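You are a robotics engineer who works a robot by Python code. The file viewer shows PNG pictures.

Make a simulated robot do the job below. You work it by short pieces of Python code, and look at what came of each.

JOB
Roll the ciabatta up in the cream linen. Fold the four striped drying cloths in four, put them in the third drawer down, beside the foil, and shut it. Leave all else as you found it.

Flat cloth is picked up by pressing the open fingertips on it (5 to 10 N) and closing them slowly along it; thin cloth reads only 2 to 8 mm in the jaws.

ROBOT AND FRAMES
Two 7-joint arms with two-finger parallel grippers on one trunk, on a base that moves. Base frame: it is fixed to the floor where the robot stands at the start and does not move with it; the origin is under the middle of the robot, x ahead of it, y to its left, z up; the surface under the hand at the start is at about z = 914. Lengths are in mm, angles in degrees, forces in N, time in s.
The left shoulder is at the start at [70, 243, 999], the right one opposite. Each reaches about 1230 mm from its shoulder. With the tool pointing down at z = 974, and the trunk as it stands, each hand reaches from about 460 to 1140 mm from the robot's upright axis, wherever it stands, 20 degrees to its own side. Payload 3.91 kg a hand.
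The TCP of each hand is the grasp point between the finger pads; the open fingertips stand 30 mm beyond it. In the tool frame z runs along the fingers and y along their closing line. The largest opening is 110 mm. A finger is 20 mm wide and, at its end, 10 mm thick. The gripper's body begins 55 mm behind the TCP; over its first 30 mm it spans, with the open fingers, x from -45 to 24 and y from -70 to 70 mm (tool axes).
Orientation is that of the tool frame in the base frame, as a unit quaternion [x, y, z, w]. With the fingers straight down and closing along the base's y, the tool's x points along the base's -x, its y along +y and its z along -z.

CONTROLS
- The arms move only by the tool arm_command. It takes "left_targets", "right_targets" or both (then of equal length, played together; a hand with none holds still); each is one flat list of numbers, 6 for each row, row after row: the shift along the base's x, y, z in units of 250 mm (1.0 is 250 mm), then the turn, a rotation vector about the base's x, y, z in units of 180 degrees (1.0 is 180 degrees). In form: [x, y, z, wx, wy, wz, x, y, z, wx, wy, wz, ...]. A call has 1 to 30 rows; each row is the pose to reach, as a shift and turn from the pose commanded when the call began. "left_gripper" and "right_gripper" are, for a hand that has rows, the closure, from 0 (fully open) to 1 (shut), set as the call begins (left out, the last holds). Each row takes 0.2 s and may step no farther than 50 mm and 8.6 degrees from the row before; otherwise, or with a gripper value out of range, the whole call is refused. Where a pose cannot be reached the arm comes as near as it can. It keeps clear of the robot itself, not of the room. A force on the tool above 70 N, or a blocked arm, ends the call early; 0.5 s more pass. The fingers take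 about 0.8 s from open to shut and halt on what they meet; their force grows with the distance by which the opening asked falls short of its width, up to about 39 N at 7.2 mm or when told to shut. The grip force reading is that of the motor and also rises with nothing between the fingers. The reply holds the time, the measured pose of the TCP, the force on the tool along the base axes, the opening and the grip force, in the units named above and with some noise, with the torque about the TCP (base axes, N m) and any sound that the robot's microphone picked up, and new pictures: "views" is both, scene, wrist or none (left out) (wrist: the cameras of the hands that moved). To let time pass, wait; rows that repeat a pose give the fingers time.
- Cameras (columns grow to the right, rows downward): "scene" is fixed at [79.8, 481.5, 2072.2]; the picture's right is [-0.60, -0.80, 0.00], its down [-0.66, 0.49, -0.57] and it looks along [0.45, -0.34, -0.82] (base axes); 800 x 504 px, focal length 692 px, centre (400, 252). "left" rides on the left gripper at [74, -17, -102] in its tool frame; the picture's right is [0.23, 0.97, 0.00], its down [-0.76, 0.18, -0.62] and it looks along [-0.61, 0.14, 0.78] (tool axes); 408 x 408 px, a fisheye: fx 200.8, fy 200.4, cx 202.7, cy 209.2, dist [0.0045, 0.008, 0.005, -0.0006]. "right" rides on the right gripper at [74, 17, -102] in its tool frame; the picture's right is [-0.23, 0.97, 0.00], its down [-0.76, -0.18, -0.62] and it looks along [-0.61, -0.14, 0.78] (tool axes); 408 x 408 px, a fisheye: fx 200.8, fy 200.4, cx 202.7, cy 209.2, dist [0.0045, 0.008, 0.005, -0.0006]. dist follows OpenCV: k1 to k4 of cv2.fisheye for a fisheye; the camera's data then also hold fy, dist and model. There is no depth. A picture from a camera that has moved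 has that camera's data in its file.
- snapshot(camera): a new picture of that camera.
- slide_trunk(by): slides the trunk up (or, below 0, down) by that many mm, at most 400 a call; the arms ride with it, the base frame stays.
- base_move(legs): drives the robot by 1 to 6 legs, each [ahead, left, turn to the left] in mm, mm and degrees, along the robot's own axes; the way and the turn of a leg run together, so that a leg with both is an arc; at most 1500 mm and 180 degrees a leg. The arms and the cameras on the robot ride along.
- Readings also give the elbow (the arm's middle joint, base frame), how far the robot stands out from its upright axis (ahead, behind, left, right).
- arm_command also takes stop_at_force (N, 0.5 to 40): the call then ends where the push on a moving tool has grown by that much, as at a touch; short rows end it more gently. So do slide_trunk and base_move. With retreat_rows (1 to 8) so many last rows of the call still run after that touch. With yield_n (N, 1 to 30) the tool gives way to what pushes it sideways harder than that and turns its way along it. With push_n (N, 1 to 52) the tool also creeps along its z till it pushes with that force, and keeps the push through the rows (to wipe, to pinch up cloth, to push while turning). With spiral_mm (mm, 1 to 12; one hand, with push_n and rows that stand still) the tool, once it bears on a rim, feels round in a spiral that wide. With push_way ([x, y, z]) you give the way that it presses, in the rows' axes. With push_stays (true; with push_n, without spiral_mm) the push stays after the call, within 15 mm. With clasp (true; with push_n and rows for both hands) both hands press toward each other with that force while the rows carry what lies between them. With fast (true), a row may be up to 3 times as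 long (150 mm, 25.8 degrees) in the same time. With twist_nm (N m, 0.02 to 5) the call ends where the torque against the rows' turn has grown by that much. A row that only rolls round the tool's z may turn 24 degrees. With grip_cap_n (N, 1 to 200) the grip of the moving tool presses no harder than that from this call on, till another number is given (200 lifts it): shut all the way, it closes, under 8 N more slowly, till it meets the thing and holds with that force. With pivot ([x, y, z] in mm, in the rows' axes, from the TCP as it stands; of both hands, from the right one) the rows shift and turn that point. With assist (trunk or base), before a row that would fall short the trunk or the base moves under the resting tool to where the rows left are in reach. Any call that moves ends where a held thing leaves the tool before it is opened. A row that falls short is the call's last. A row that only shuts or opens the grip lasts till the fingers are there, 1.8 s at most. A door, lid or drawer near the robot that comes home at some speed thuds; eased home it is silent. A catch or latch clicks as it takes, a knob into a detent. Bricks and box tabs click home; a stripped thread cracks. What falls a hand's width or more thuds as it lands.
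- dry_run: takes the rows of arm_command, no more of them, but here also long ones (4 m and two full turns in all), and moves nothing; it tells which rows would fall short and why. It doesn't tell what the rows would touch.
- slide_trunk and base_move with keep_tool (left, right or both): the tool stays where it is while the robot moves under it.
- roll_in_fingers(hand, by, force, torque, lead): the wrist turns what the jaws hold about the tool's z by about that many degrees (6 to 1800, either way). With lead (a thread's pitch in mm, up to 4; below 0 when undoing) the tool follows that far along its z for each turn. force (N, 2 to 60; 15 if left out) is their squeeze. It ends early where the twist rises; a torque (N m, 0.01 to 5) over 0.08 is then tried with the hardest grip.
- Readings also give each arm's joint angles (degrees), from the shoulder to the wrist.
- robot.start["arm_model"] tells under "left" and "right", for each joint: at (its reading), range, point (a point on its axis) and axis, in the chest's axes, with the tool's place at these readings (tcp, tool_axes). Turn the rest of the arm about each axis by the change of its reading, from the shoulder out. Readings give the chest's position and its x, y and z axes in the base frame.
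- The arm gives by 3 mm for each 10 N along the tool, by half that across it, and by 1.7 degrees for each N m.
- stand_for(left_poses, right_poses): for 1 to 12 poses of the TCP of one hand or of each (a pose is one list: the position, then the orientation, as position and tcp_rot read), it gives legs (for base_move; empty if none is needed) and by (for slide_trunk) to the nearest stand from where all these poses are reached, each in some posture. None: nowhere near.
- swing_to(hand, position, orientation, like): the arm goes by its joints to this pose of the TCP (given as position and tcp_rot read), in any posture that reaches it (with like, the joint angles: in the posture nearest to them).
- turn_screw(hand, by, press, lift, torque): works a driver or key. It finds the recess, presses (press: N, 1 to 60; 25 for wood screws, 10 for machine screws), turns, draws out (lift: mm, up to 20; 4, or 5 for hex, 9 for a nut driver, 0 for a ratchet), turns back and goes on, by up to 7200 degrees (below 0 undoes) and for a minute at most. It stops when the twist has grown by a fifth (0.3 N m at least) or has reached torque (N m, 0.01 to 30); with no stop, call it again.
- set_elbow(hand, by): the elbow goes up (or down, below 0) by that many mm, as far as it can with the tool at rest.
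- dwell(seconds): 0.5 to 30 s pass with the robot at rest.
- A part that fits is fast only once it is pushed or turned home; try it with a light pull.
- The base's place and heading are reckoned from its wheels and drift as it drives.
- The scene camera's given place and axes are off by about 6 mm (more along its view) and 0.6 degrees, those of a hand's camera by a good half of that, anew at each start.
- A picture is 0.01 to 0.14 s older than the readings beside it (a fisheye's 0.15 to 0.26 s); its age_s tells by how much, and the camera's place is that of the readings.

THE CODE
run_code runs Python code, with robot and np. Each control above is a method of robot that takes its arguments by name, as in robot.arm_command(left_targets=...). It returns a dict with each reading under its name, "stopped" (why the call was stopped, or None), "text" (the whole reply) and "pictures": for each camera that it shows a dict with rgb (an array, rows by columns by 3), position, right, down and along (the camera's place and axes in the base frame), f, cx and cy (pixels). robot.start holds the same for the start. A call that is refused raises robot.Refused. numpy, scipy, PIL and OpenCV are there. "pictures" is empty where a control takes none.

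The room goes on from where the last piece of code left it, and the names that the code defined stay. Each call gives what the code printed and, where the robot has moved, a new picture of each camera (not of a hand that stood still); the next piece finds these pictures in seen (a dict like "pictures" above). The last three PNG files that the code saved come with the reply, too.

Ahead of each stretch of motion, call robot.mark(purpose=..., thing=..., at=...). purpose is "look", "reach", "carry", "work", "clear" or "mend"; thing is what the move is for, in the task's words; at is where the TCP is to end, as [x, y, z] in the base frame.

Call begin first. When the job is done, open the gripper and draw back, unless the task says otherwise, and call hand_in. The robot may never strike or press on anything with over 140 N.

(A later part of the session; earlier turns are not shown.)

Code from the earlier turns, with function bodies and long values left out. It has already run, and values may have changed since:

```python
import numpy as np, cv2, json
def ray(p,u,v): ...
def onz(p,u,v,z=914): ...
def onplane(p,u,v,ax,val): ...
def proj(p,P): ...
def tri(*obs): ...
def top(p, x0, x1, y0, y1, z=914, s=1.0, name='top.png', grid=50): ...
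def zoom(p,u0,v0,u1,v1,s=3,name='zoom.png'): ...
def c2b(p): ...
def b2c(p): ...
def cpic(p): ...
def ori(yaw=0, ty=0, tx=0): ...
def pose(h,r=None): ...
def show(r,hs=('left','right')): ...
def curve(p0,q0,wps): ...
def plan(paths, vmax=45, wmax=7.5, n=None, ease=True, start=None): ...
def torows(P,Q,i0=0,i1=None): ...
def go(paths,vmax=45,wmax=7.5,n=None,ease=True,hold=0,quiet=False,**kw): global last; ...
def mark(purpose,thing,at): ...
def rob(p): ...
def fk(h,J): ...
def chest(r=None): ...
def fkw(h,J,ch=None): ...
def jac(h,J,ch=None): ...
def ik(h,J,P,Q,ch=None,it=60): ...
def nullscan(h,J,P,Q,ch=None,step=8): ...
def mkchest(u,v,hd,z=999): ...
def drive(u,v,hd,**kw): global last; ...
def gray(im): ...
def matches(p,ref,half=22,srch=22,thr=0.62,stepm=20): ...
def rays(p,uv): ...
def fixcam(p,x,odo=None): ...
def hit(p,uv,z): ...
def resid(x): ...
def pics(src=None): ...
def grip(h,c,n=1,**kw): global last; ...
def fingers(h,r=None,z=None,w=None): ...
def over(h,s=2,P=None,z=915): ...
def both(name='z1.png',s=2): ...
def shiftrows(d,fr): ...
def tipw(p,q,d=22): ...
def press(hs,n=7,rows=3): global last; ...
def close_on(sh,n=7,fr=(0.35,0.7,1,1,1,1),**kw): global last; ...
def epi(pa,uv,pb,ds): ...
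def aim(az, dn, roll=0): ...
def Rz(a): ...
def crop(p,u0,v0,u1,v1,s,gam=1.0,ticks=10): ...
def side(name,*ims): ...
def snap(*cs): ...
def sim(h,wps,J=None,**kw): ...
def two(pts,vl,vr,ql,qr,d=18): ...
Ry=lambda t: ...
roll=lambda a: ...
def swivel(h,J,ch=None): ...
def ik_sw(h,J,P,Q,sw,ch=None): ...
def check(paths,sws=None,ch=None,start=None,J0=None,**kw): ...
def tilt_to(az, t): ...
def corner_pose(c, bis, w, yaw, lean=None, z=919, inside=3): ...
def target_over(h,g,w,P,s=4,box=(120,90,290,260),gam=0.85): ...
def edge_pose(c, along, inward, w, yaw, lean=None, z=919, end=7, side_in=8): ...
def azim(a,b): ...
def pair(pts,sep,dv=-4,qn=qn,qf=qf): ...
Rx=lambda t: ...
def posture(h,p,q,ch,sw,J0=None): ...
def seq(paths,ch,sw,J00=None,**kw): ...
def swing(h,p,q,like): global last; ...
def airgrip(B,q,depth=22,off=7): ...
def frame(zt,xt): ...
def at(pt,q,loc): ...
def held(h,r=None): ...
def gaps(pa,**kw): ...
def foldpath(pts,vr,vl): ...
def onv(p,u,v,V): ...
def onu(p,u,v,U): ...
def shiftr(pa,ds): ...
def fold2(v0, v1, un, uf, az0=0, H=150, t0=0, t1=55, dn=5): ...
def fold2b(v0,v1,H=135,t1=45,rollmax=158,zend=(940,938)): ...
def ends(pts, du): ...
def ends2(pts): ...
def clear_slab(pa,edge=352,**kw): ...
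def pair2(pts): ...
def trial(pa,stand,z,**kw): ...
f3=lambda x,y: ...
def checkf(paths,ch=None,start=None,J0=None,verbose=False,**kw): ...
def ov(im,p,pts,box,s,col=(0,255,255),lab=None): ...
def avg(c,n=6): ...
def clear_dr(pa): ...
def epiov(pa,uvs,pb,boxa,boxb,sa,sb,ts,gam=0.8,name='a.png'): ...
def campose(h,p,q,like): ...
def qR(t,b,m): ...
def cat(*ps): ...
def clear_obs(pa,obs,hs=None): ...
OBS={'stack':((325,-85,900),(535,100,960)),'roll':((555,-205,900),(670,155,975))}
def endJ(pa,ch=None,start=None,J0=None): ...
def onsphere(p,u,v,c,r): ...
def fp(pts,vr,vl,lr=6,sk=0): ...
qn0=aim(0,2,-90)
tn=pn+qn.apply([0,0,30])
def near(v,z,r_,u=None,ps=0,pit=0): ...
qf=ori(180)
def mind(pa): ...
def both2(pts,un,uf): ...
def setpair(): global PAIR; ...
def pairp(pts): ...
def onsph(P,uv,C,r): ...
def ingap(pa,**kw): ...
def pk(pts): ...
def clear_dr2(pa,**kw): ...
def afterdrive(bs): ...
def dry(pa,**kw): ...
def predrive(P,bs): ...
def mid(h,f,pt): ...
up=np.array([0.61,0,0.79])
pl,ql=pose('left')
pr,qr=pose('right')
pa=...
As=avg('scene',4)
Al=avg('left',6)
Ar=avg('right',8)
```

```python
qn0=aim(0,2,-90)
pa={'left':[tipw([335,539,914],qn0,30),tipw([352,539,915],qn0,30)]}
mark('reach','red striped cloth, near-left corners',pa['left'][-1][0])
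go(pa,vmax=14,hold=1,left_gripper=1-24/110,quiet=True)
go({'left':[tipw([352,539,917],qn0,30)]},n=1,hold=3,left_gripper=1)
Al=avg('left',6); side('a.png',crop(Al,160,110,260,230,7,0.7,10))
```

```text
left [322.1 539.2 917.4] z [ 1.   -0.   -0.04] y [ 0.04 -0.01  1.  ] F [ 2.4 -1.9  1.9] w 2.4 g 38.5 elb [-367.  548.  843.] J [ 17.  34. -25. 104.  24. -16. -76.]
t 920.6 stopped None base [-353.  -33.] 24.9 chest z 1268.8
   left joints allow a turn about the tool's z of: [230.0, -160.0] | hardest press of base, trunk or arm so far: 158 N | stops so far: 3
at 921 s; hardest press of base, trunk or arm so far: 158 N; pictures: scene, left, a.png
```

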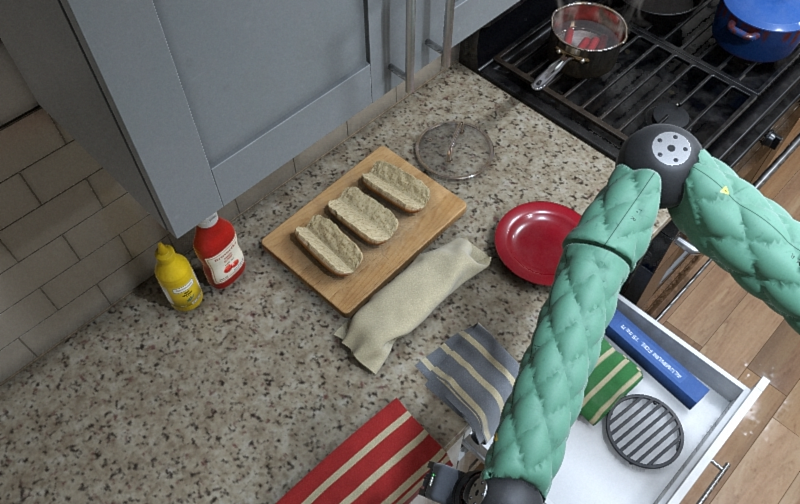

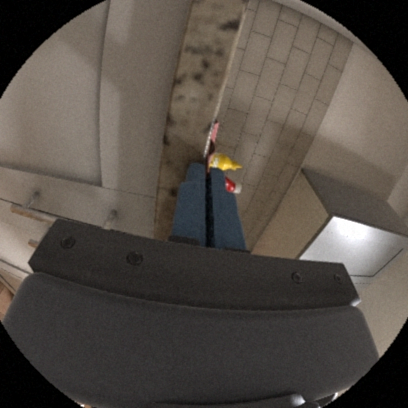

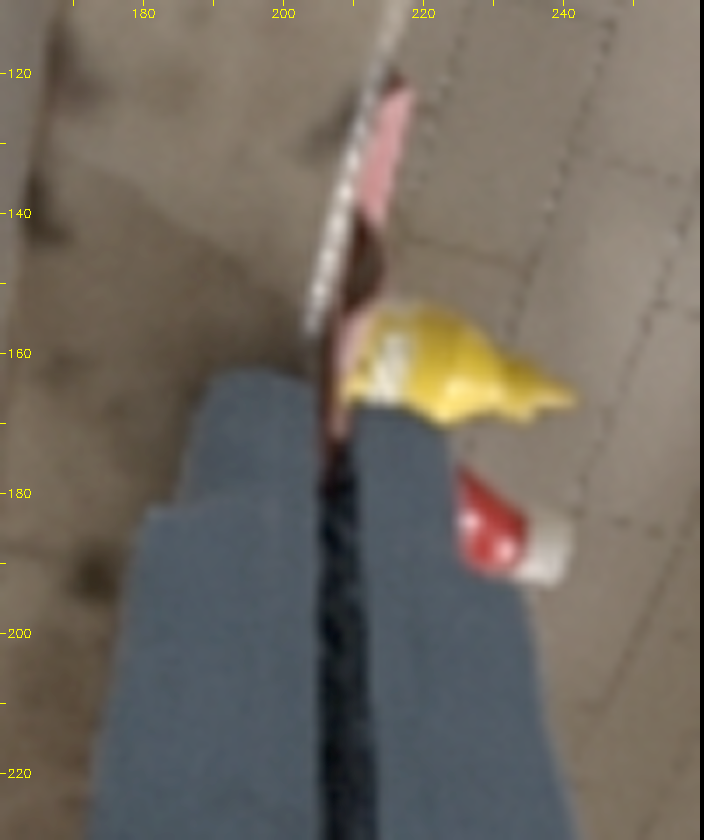

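```python
go({'left':[tipw([340,539,917],qn0,30)]},n=3,hold=1,quiet=True)
go({'left':[tipw([340,539,919],qn0,30)]},n=1,hold=2,left_gripper=1-14/110,quiet=True)
go({'left':[tipw([352.5,539,919],qn0,30)]},n=3,hold=1,quiet=True)
Al0=avg('left',4)
go({'left':[tipw([352.5,539,918],qn0,30)]},n=1,hold=3,left_gripper=1)
Al=avg('left',6); side('a.png',crop(Al0,160,110,260,230,7,0.7,10),crop(Al,160,110,260,230,7,0.7,10))
```

```text
left [322.7 539.  919.6] z [ 1.    0.   -0.04] y [0.04 0.   1.  ] F [ 2.3 -1.7  1.4] w 2.6 g 38.6 elb [-366.  548.  842.] J [ 17.  34. -25. 105.  24. -16. -76.]
t 925.0 stopped None base [-353.  -33.] 24.9 chest z 1268.8
   left joints allow a turn about the tool's z of: [230.0, -160.0] | hardest press of base, trunk or arm so far: 158 N | stops so far: 3
at 925 s; hardest press of base, trunk or arm so far: 158 N; pictures: scene, a.png
```

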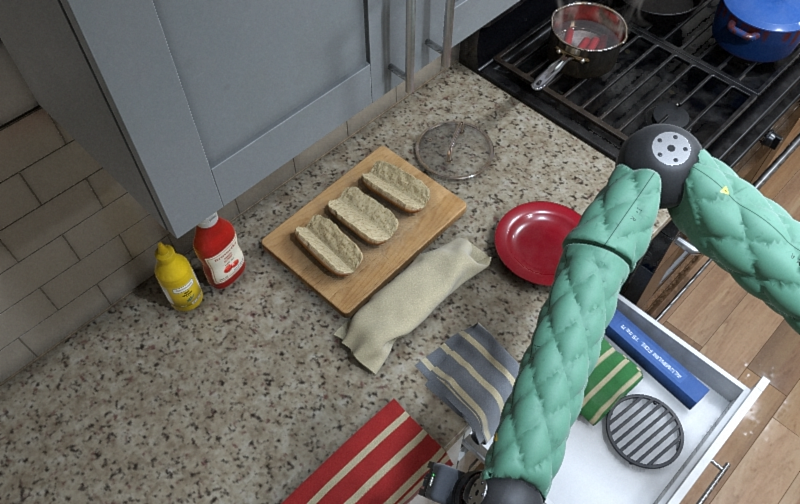

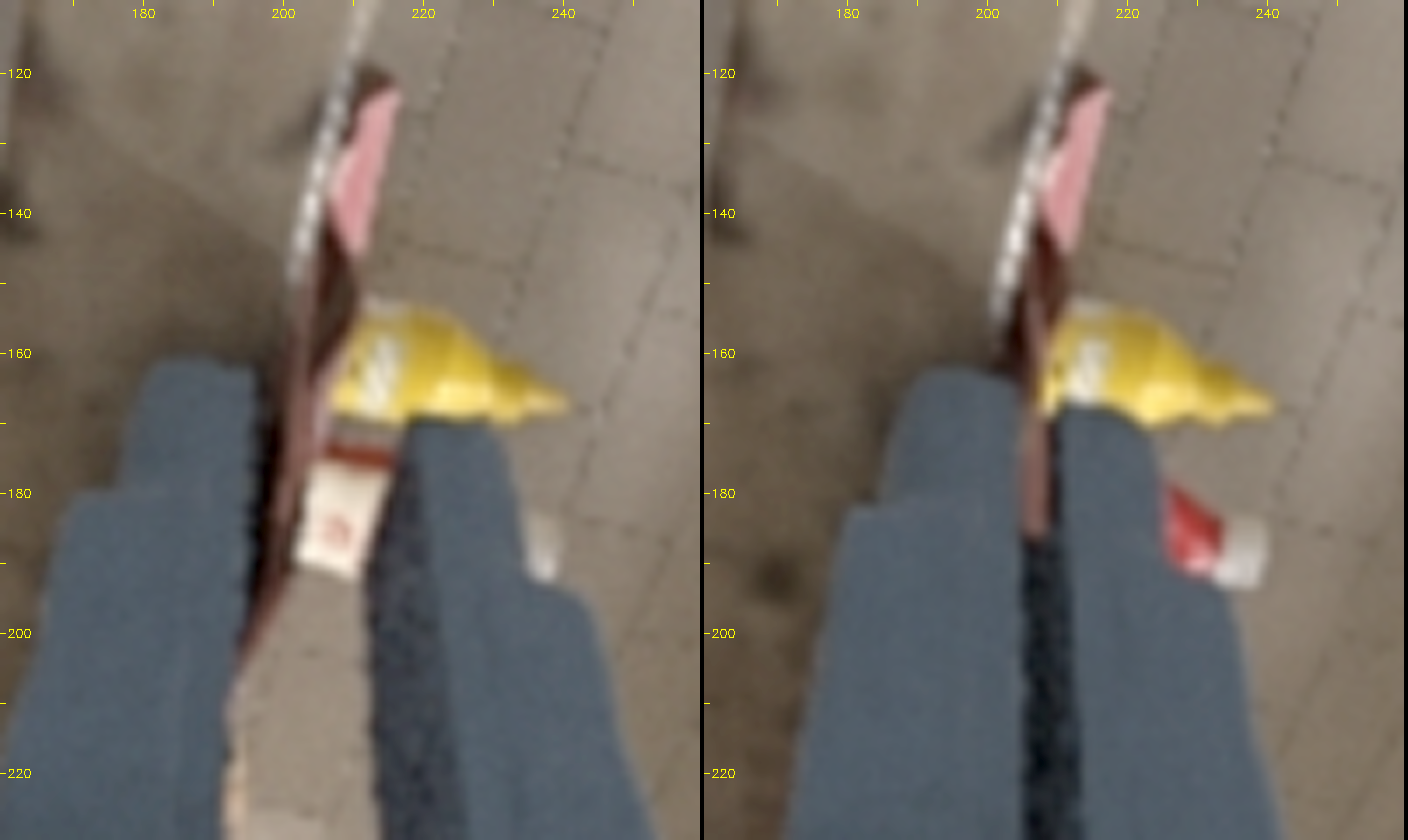

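```python
pl,ql=pose('left'); tn=pl+ql.apply([0,0,30]); qf=ori(180)
L=[near(529,962,22),near(496,1015,52),near(453,1043,90)]
Rr=[tipw([345,290,1075],Ry(-20)*ori(140),30),tipw([372,370,1100],Ry(-8)*ori(163),30),tipw([376,453,1088],qf,30)]
pa={'left':L,'right':Rr}
checkf(pa); mind(pa); clear_slab(pa,edge=352); dry(pa)
```

```text
left free end [  34.   44.  -46.  116.  -11.  -32. -117.] min [  17.   34.  -46.  103.  -11.  -32. -117.] max [ 34.  44. -25. 116.  24. -16. -76.] elb [-316.  643.  943.] ['sing']
right free end [ 97.  10. -97.  73.  98. -87. -92.] min [  97.   10. -107.   73.   65.  -87.  -92.] max [102.  29. -97. 117.  98. -83.  -4.] elb [ 323.  -44. 1331.] []
hand to hand 90
left body clearance to the slab 82
right body clearance to the slab 159
every row is in reach
at 925 s; hardest press of base, trunk or arm so far: 158 N; pictures: scene
```

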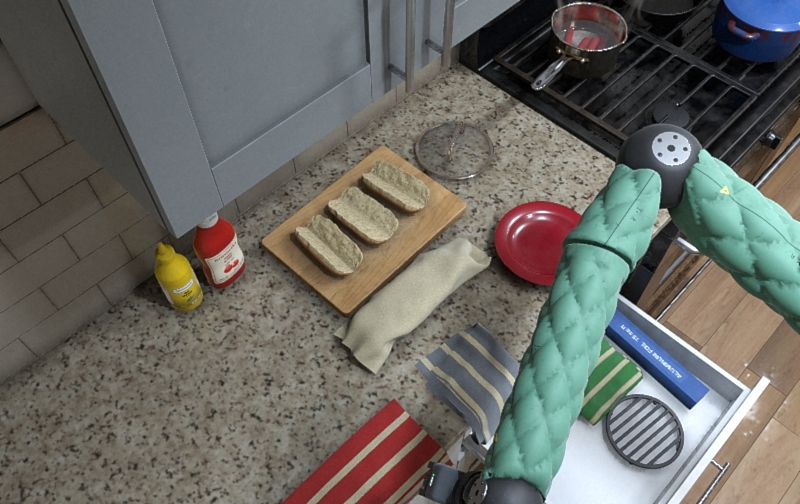

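```python
mark('work','red striped cloth',L[-1][0])
go(pa,vmax=26,wmax=7,hold=2,right_gripper=1-32/110)
Ar=avg('right',6); As=avg('scene',4); Al=avg('left',6)
side('a.png',crop(Ar,110,20,310,250,4,0.7,20),crop(Al,110,40,310,250,4,0.7,20))
```

```text
left [ 322.8  451.1 1042.8] z [ 1.    0.03 -0.  ] y [ 0.03 -1.   -0.  ] F [ 2.5 -1.8  1.4] w 2.6 g 39.5 elb [-320.  642.  944.] J [  34.   44.  -46.  118.  -11.  -33. -118.]
right [ 376.7  452.6 1117.7] z [-0. -0. -1.] y [ 0.01 -1.    0.  ] F [-0.3 -0.6  0. ] w 32.0 g 0.0 elb [ 324.  -54. 1337.] J [ 98.  10. -96.  75.  98. -87. -91.]
t 928.4 stopped None base [-353.  -33.] 24.9 chest z 1268.9
   left joints allow a turn about the tool's z of: [130.0, -180.0] | right joints allow a turn about the tool's z of: [270.0, -80.0] | hardest press of base, trunk or arm so far: 158 N | stops so far: 3
at 929 s; hardest press of base, trunk or arm so far: 158 N; pictures: scene, right, left, a.png
```

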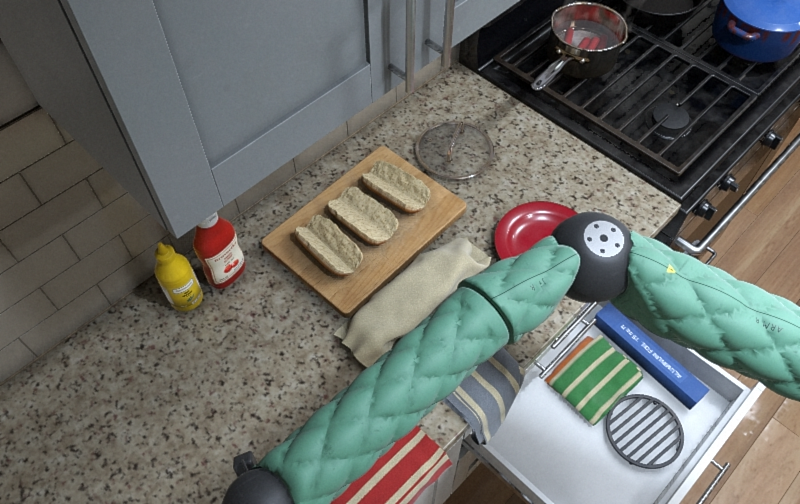

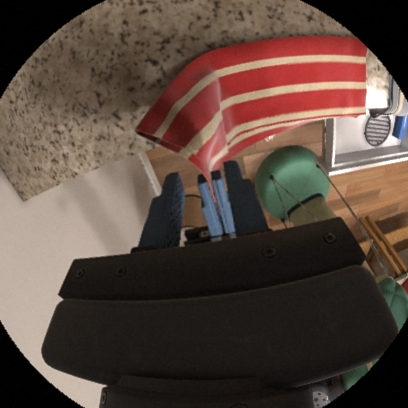

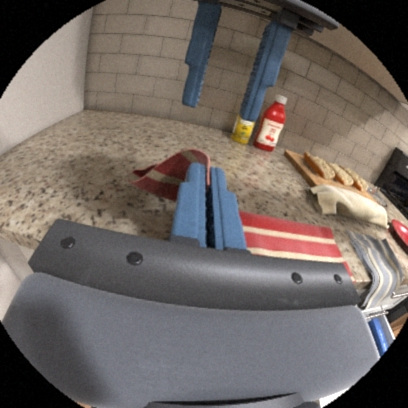

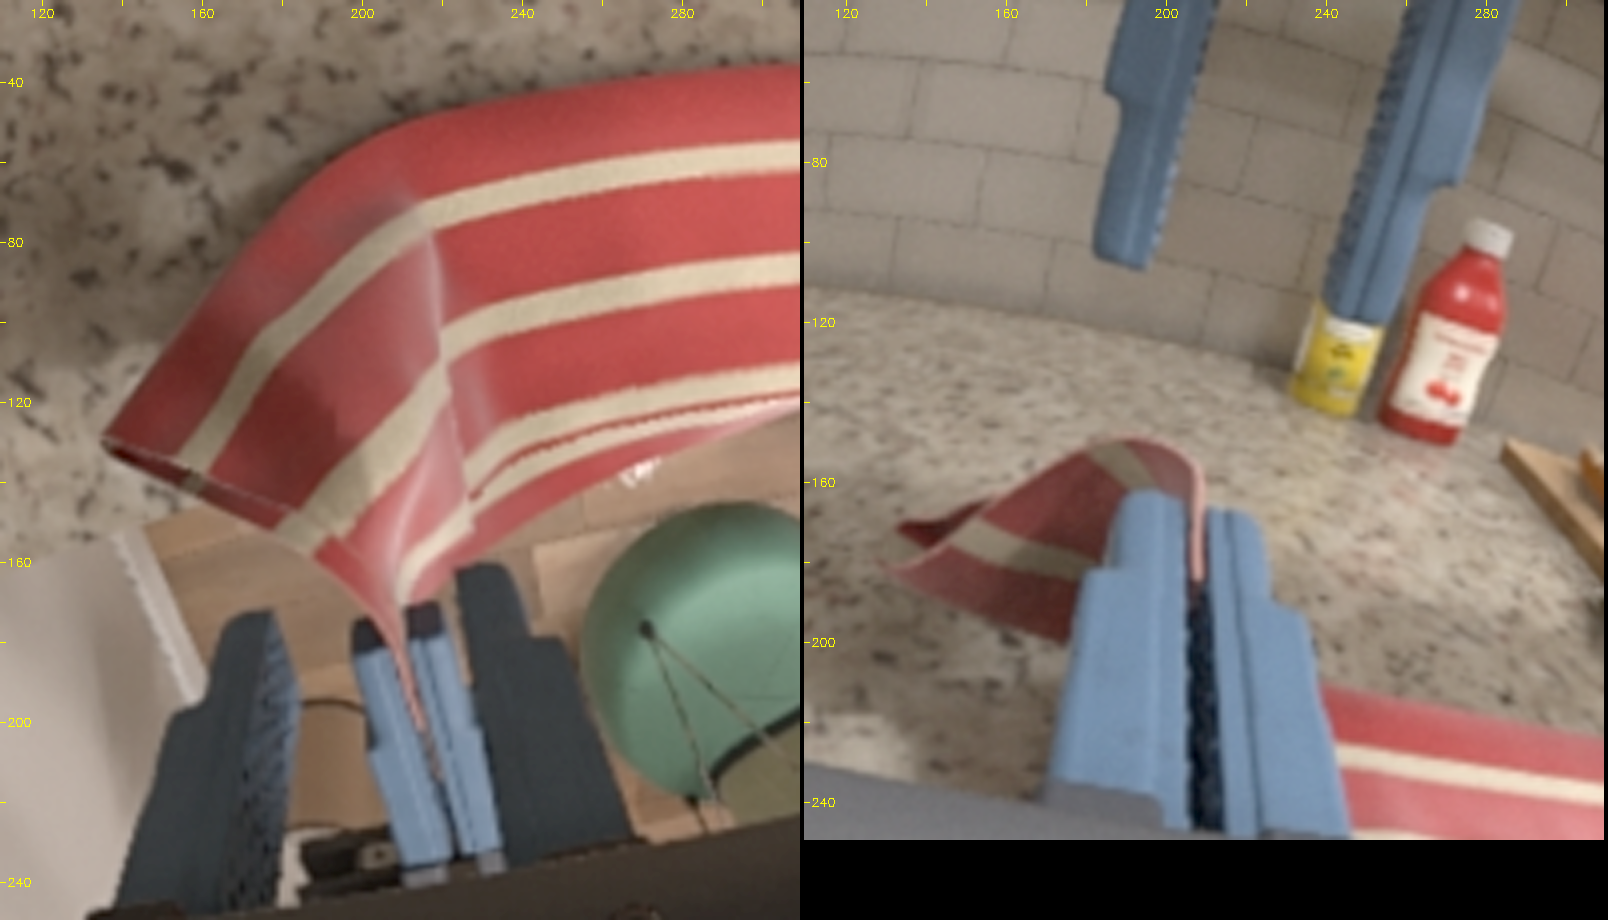

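```python
for nm,a,b in (('far corner',(135,130),(131,181)),('s3',(156,137),(148,173)),('s2',(184,151),(183,151)),('near',(205,172),(206,156))):
    print(nm,tri((Ar,*a),(Al,*b)))
for uv in((222,112),(216,75),(212,160),(226,150)): print(uv,[onz(Ar,*uv,z) for z in(930,970,1010)])
side('a.png',top(Ar,290,530,130,580,z=917,s=2.6,name=None,grid=25))
```

```text
far corner (array([408.1, 523.7, 991.1]), [2.9, 2.9])
s3 (array([ 396.6,  499.2, 1011. ]), [0.4, 0.4])
s2 (array([ 385.4,  468. , 1046. ]), [0.8, 0.8])
near (array([ 363.8,  451.3, 1055.2]), [0.9, 0.9])
(222, 112) [array([389.9, 419.9, 930. ]), array([398.2, 422. , 970. ]), array([ 406.4,  424.1, 1010. ])]
(216, 75) [array([444.3, 417.1, 930. ]), array([445. , 419.6, 970. ]), array([ 445.8,  422.1, 1010. ])]
(212, 160) [array([317.5, 449.7, 930. ]), array([335.7, 447.7, 970. ]), array([ 353.9,  445.7, 1010. ])]
(226, 150) [array([329.8, 425.1, 930. ]), array([346.3, 426.5, 970. ]), array([ 362.8,  427.8, 1010. ])]
at 929 s; hardest press of base, trunk or arm so far: 158 N; pictures: a.png
```

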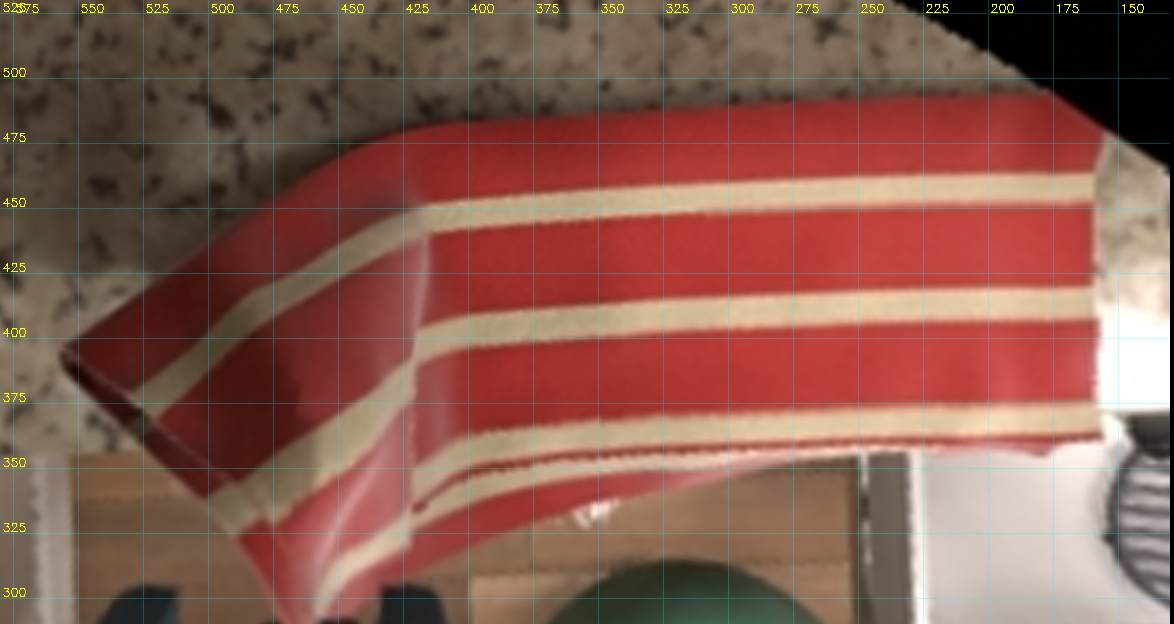

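```python
pa={'right':[tipw([371,456,1060],qf,30),tipw([370,456,1008],qf,30)]}
mark('reach','red striped cloth, far-left corner',tipw([452,450,1018],qf,30)[0])
go(pa,vmax=18,quiet=True)
go({'right':[tipw([400,453,1007],qf,30),tipw([425,450,1008],qf,30)]},vmax=12,hold=1,right_gripper=1-24/110)
Ar=avg('right',6); Al=avg('left',6)
side('a.png',crop(Ar,110,60,310,250,4,0.7,20),crop(Al,110,60,310,250,4,0.7,20))
```

```text
right [ 424.9  449.3 1037.9] z [-0.    0.01 -1.  ] y [ 0.01 -1.   -0.01] F [-0.  -0.2 -0.2] w 24.0 g 0.1 elb [ 326.  -51. 1290.] J [ 93.  10. -98.  70.  95. -83. -96.]
t 931.7 stopped None base [-353.  -33.] 24.9 chest z 1268.5
   right joints allow a turn about the tool's z of: [270.0, -70.0] | hardest press of base, trunk or arm so far: 158 N | stops so far: 3
at 932 s; hardest press of base, trunk or arm so far: 158 N; pictures: scene, right, left, a.png
```

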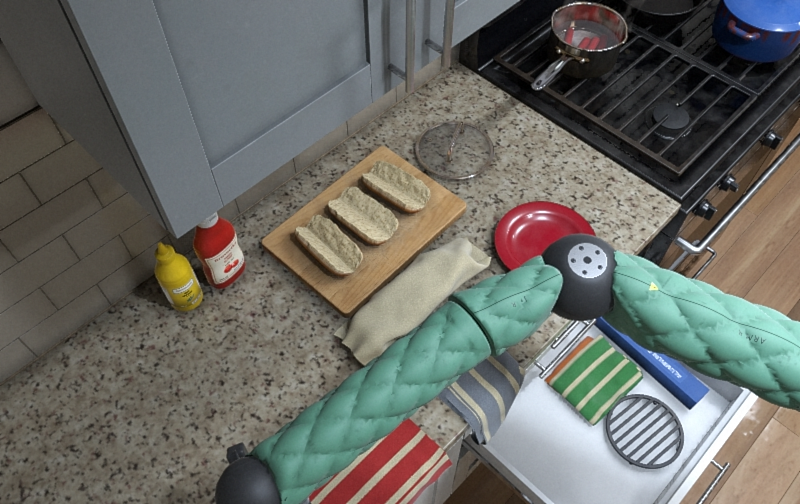

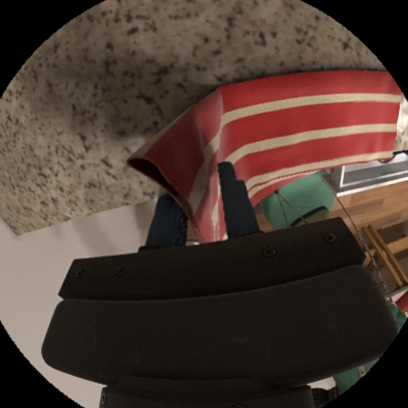

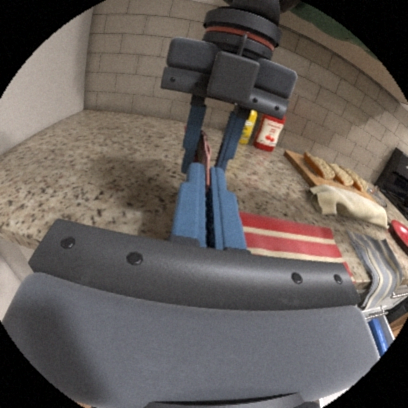

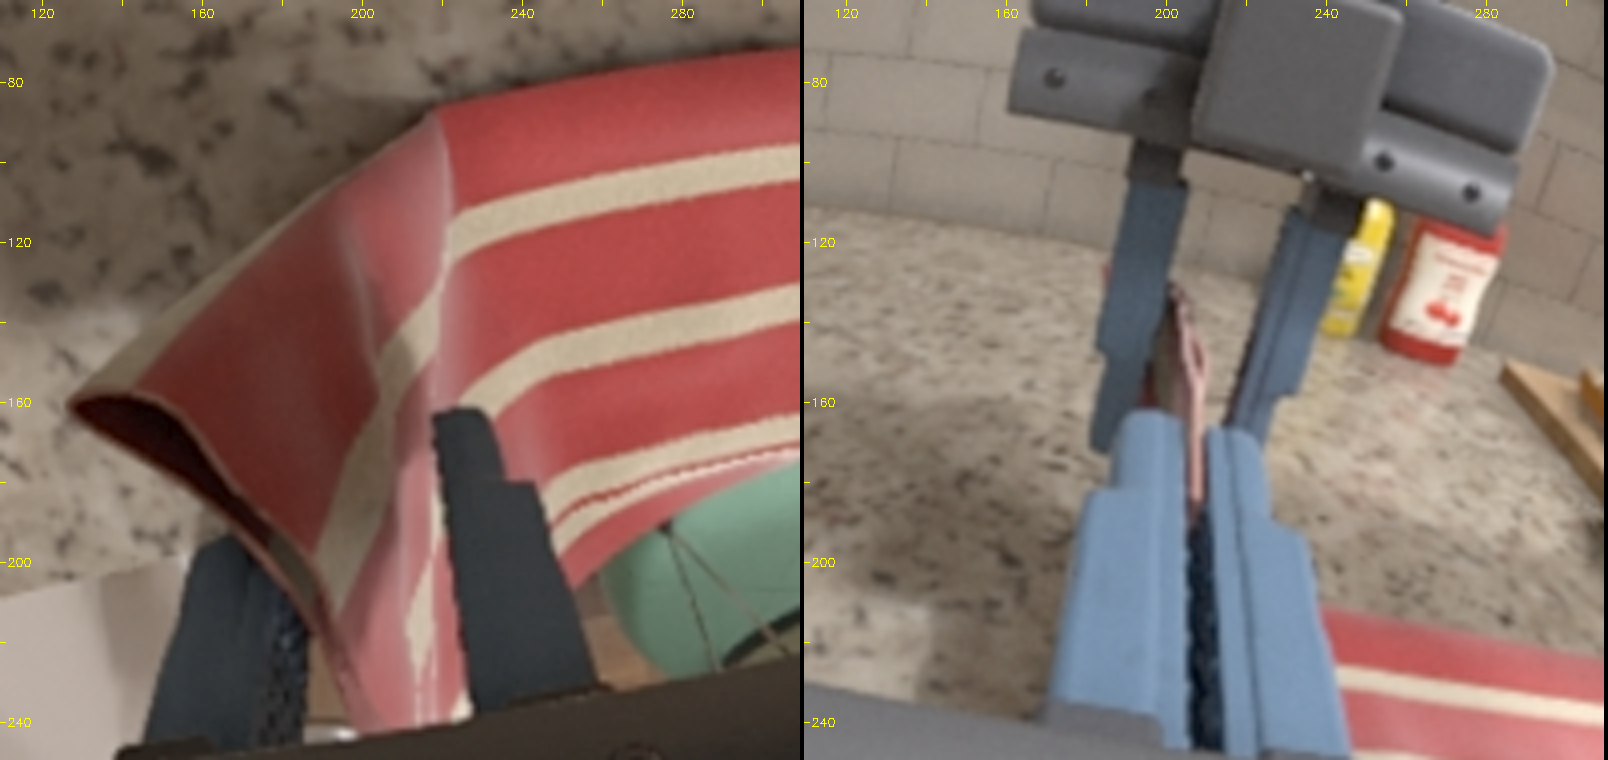

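```python
Pc,e=tri((Ar,127,161),(Al,184.5,126)); print(Pc,e)
go({'right':[tipw([450,449,1012],qf,30)]},vmax=10,hold=1,right_gripper=1-21/110)
Ar=avg('right',6); Al=avg('left',6)
side('a.png',crop(Ar,130,100,270,250,5,0.7,20),crop(Al,160,90,270,200,7,0.7,20))
```

```text
[ 465.7  478.9 1046.5] [1.6, 1.6]
right [ 450.1  449.7 1041.9] z [ 0. -0. -1.] y [-0. -1.  0.] F [ 0.1 -0.3  0.2] w 20.9 g 0.1 elb [ 324.  -43. 1289.] J [ 93.   9. -98.  66.  95. -84. -99.]
t 933.2 stopped None base [-353.  -33.] 24.9 chest z 1268.5
   right joints allow a turn about the tool's z of: [270.0, -70.0] | hardest press of base, trunk or arm so far: 158 N | stops so far: 3
at 933 s; hardest press of base, trunk or arm so far: 158 N; pictures: scene, right, left, a.png
```

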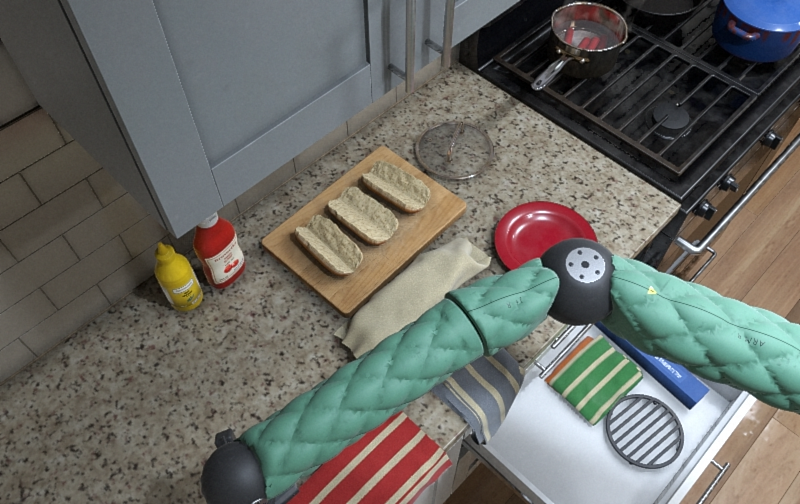

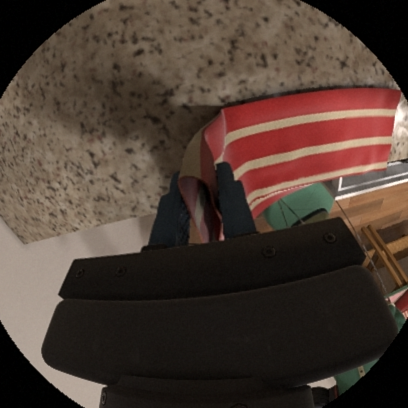

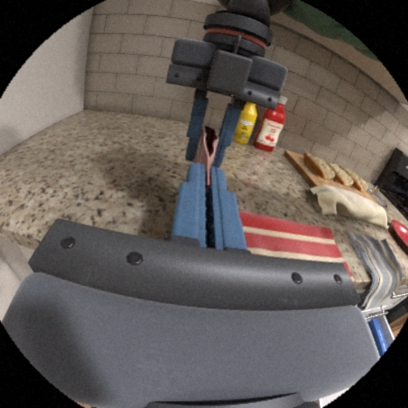

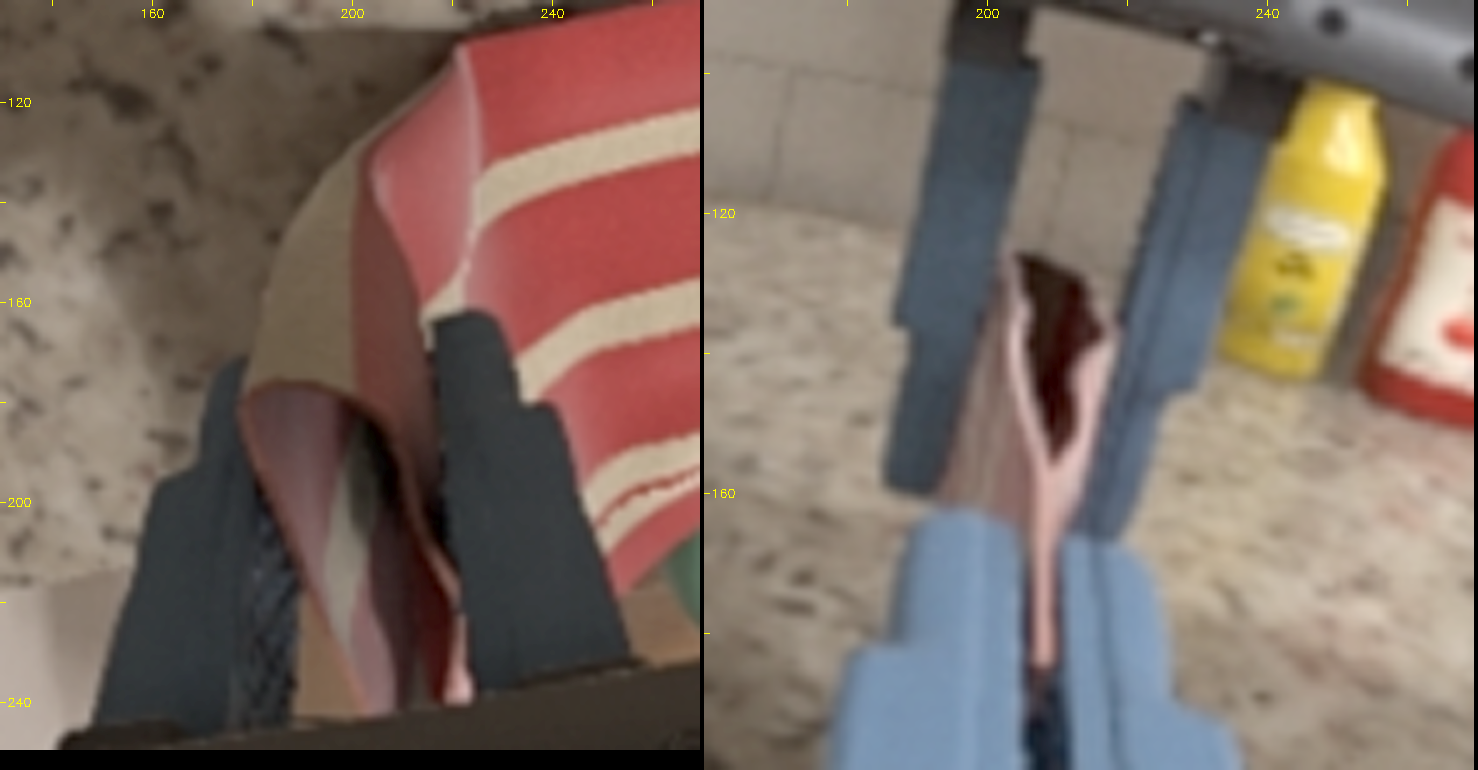

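```python
print(tri((Ar,178,178),(Al,203,126)))
go({'right':[tipw([455,451,1021],qf,30)]},n=2,hold=0,quiet=True)
grip('right',1,n=4)
f2=both2([(362,1048,104,10,3,0),(265,1025,125,20,7,0),(205,984,145,28,10,2),(185,955,155,32,11,3),(176,941,158,33,11,3)],352.5,455)
checkf(f2); mind(f2); clear_slab(f2,edge=362); clear_obs(f2,OBS)
for h in f2: print(h,np.round(f2[h][-1][0]+f2[h][-1][1].apply([0,0,30])))
print(np.round([np.linalg.norm((a[0]+a[1].apply([0,0,30]))-(b[0]+b[1].apply([0,0,30]))) for a,b in zip(f2['left'],f2['right'])]))
```

```text
(array([ 473.2,  456.4, 1049. ]), [0.9, 0.9])
right [ 454.9  450.7 1051.1] z [-0.  0. -1.] y [-0. -1. -0.] F [-1.2  0.1  0.4] w 2.9 g 14.6 elb [ 323.  -42. 1295.] J [  93.    9.  -98.   65.   96.  -84. -100.]
t 939.6 stopped None base [-353.  -33.] 24.9 chest z 1269.1
   right joints allow a turn about the tool's z of: [270.0, -70.0] | hardest press of base, trunk or arm so far: 158 N | stops so far: 3
left free end [  43.   28.  -78.  114.  -41.  -55. -163.] min [  34.   28.  -78.  114.  -41.  -55. -163.] max [  43.   44.  -46.  120.  -11.  -32. -118.] elb [-170.  563.  912.] ['J7']
right free end [  80.   48.  -92.  100.   91.  -49. -107.] min [  80.    9.  -98.   63.   91.  -84. -107.] max [ 93.  48. -92. 100.  96. -49. -98.] elb [ 321. -402. 1201.] []
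hand to hand 77
left body clearance to the slab 81
right body clearance to the slab 55
left stack 54; left roll 274; right stack 9; right roll 28; 
left [364. 176. 941.]
right [466. 190. 935.]
[103. 103. 103. 104. 104.]
at 940 s; hardest press of base, trunk or arm so far: 158 N; pictures: scene, right, left
```

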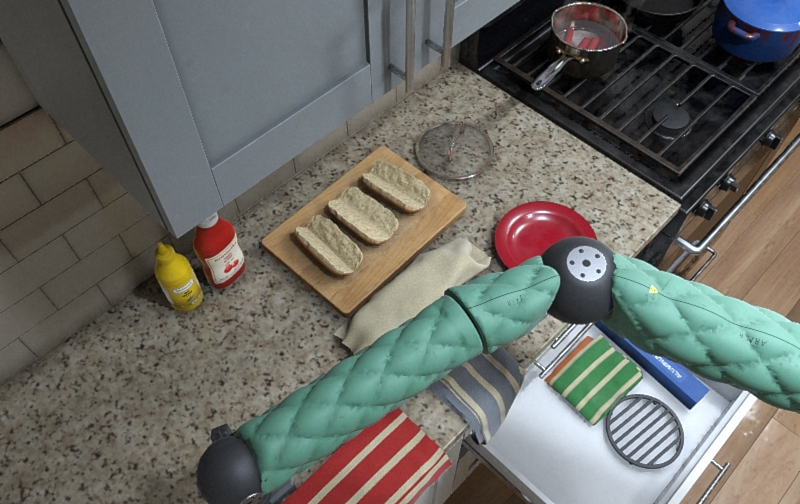

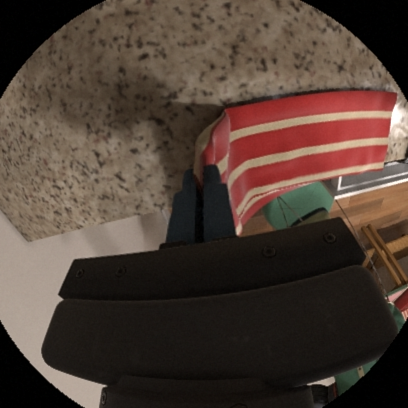

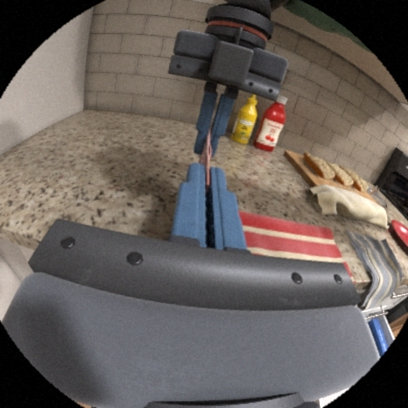

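```python
f2=both2([(362,1048,104,10,4,0),(265,1025,125,20,9,0),(205,984,145,28,13,2),(183,955,155,32,15,3),(174,941,158,33,15,3)],352.5,454)
dry(f2)
mark('work','red striped cloth',f2['left'][-1][0])
go(f2,vmax=22,wmax=6,hold=2,right_gripper=1,grip_cap_n=200)
Ar=avg('right',6); Al=avg('left',6); As=avg('scene',4)
side('a.png',crop(Ar,100,60,310,250,4,0.7,20),crop(Al,100,60,310,250,4,0.7,20))
```

```text
every row is in reach
left [337.4 173.2 939.8] z [1.   0.01 0.03] y [ 0.03 -0.38 -0.93] F [ 4.2 -1.8  1.9] w 2.6 g 38.9 elb [-162.  569.  930.] J [  46.   28.  -80.  114.  -40.  -57. -161.]
right [468.3 171.2 960.7] z [ 0.01  0.54 -0.84] y [-0.   -0.84 -0.54] F [-1.4 -0.4  0.2] w 2.9 g 14.0 elb [ 318. -410. 1202.] J [  80.   49.  -92.  101.   89.  -50. -105.]
t 943.9 stopped None base [-353.  -33.] 24.9 chest z 1268.5
   left joints allow a turn about the tool's z of: [70.0, -210.0] | right joints allow a turn about the tool's z of: [280.0, -60.0] | hardest press of base, trunk or arm so far: 158 N | stops so far: 3
at 944 s; hardest press of base, trunk or arm so far: 158 N; pictures: scene, right, left, a.png
```

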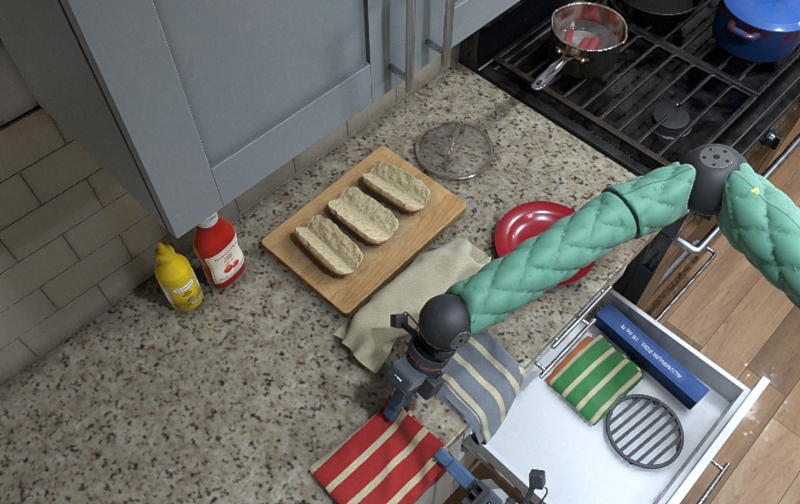

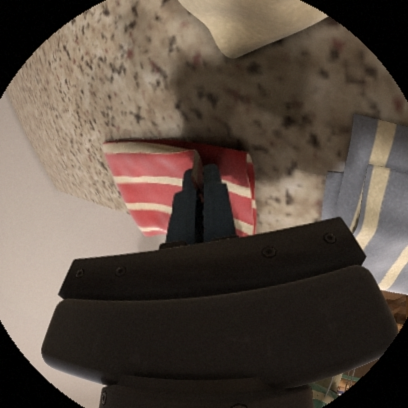

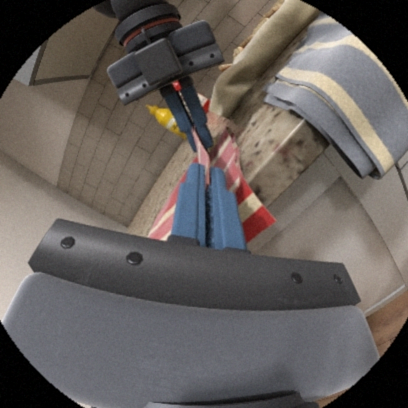

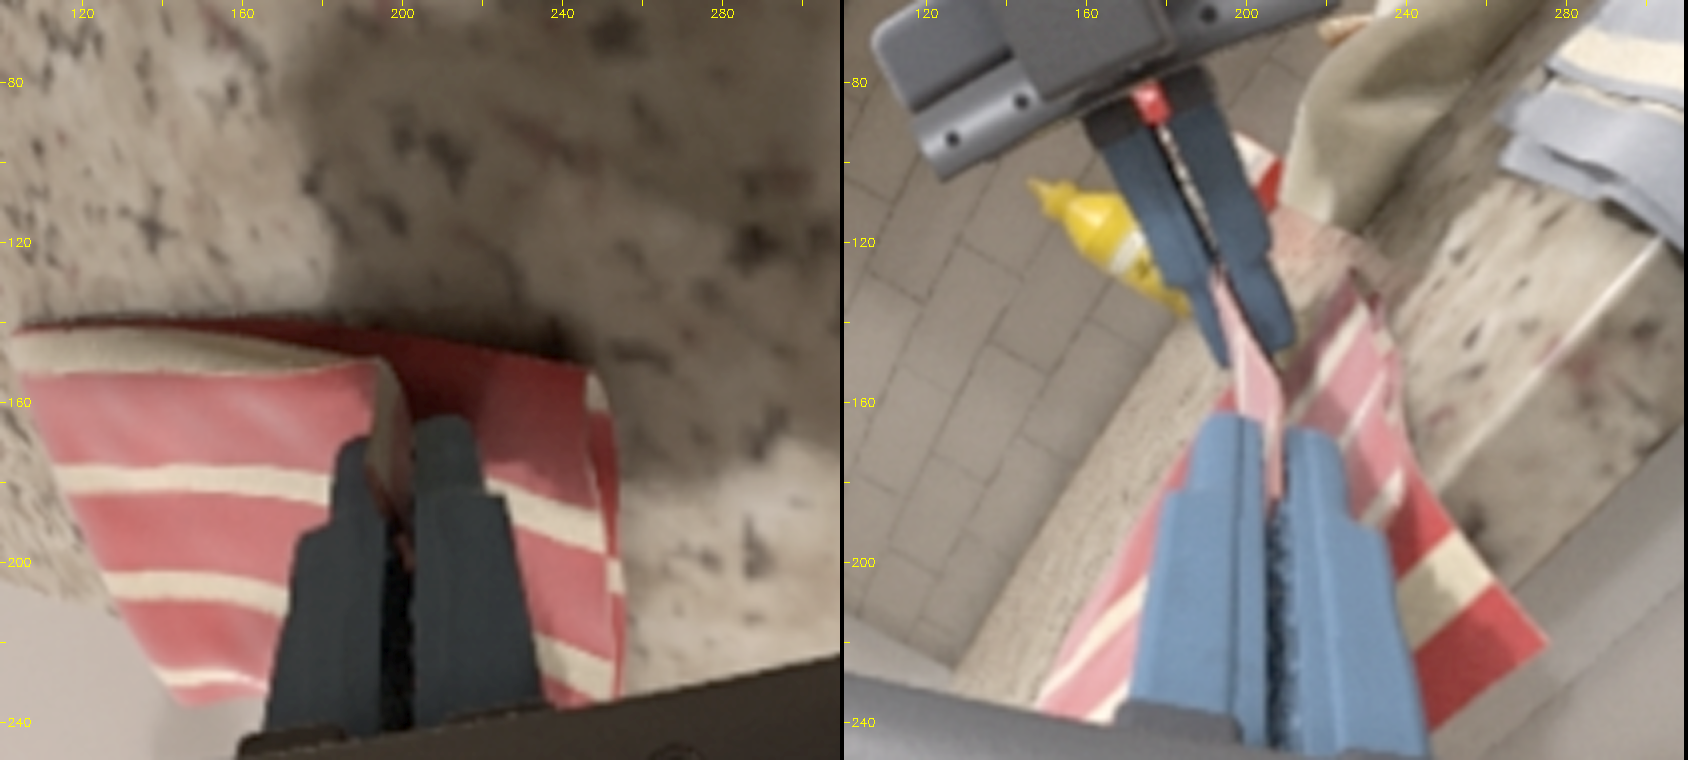

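```python
print('lower end',onz(Ar,246,152,920),onz(Ar,252,156,916),onz(Ar,253,200,918),onz(Ar,256,230,916),'L',onz(Al,238,180,918),[np.round(onu(Al,275,220,U)) for U in(340,350)])
print('spine far',onz(Ar,103,143,925),onz(As,311,470,925))
side('a.png',top(As,300,530,120,400,z=925,s=3,name=None,grid=25))
```

```text
lower end [484.  154.7 920. ] [479.2 152.3 916. ] [440.4 154.8 918. ] [403.1 155.3 916. ] L [364.9 158.1 918. ] [array([340., 157., 889.]), array([350., 161., 880.])]
spine far [500.1 334.  925. ] [495.3 332.3 925. ]
at 944 s; hardest press of base, trunk or arm so far: 158 N; pictures: a.png
```

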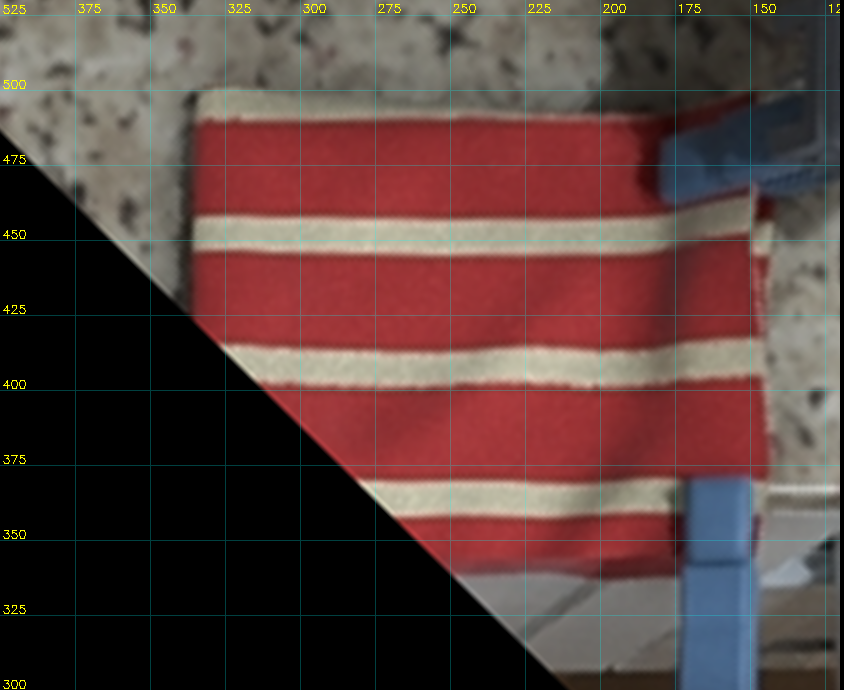

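```python
pl,ql=pose('left'); pr,qr=pose('right')
go({'left':[(pl+[0,-5,-1],ql)],'right':[(pr+[0,-5,-1],qr)]},n=1,quiet=True)
mark('clear','red striped cloth',pl+[-55,0,0])
grip('left',1-14/110,n=2)
pl,ql=pose('left')
go({'left':[(pl+[-50,0,0],ql)]},vmax=16,quiet=True)
grip('right',1-13/110,n=2)
pr,qr=pose('right')
Rr=[(pr+[0,-20,10],qr),(pr+[-3,-42,45],qr),tipw([430,130,1060],Rx(25)*qf,30)]
pl,ql=pose('left')
L=[tipw([305,190,940],Rx(130)*qn0,30),tipw([298,250,932],Rx(70)*qn0,30),tipw([298,328,915],qn0,30)]
pa={'left':L,'right':Rr}
checkf(pa); mind(pa); clear_obs(pa,OBS)
```

```text
left [336.8 168.8 938.4] z [1.   0.01 0.03] y [ 0.03 -0.37 -0.93] F [ 2.5 -1.9  1.4] w 13.6 g 0.0 elb [-160.  566.  928.] J [  46.   28.  -81.  114.  -41.  -57. -162.]
t 945.4 stopped None base [-353.  -33.] 24.9 chest z 1268.6
   left joints allow a turn about the tool's z of: [70.0, -200.0] | hardest press of base, trunk or arm so far: 158 N | stops so far: 3
right [468.9 166.1 959.8] z [ 0.    0.54 -0.84] y [-0.   -0.84 -0.54] F [ 0.2 -0.1  0.3] w 12.9 g 0.0 elb [ 317. -414. 1201.] J [  80.   49.  -92.  101.   90.  -50. -106.]
t 947.7 stopped None base [-353.  -33.] 24.9 chest z 1268.6
   right joints allow a turn about the tool's z of: [280.0, -60.0] | hardest press of base, trunk or arm so far: 158 N | stops so far: 3
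left free end [  8.  25. -32. 119. -11. -28. -54.] min [   8.   25.  -81.  119.  -42.  -59. -162.] max [ 43.  32. -32. 121. -11. -28. -54.] elb [-386.  452.  783.] ['J7']
right free end [  89.   53.  -90.  109.   94.  -65. -101.] min [  79.   49.  -92.  100.   90.  -65. -108.] max [  89.   54.  -90.  109.   94.  -50. -101.] elb [ 310. -449. 1265.] []
hand to hand 119
left stack 95; left roll 321; right stack 8; right roll 28;
at 948 s; hardest press of base, trunk or arm so far: 158 N; pictures: scene, right, left
```

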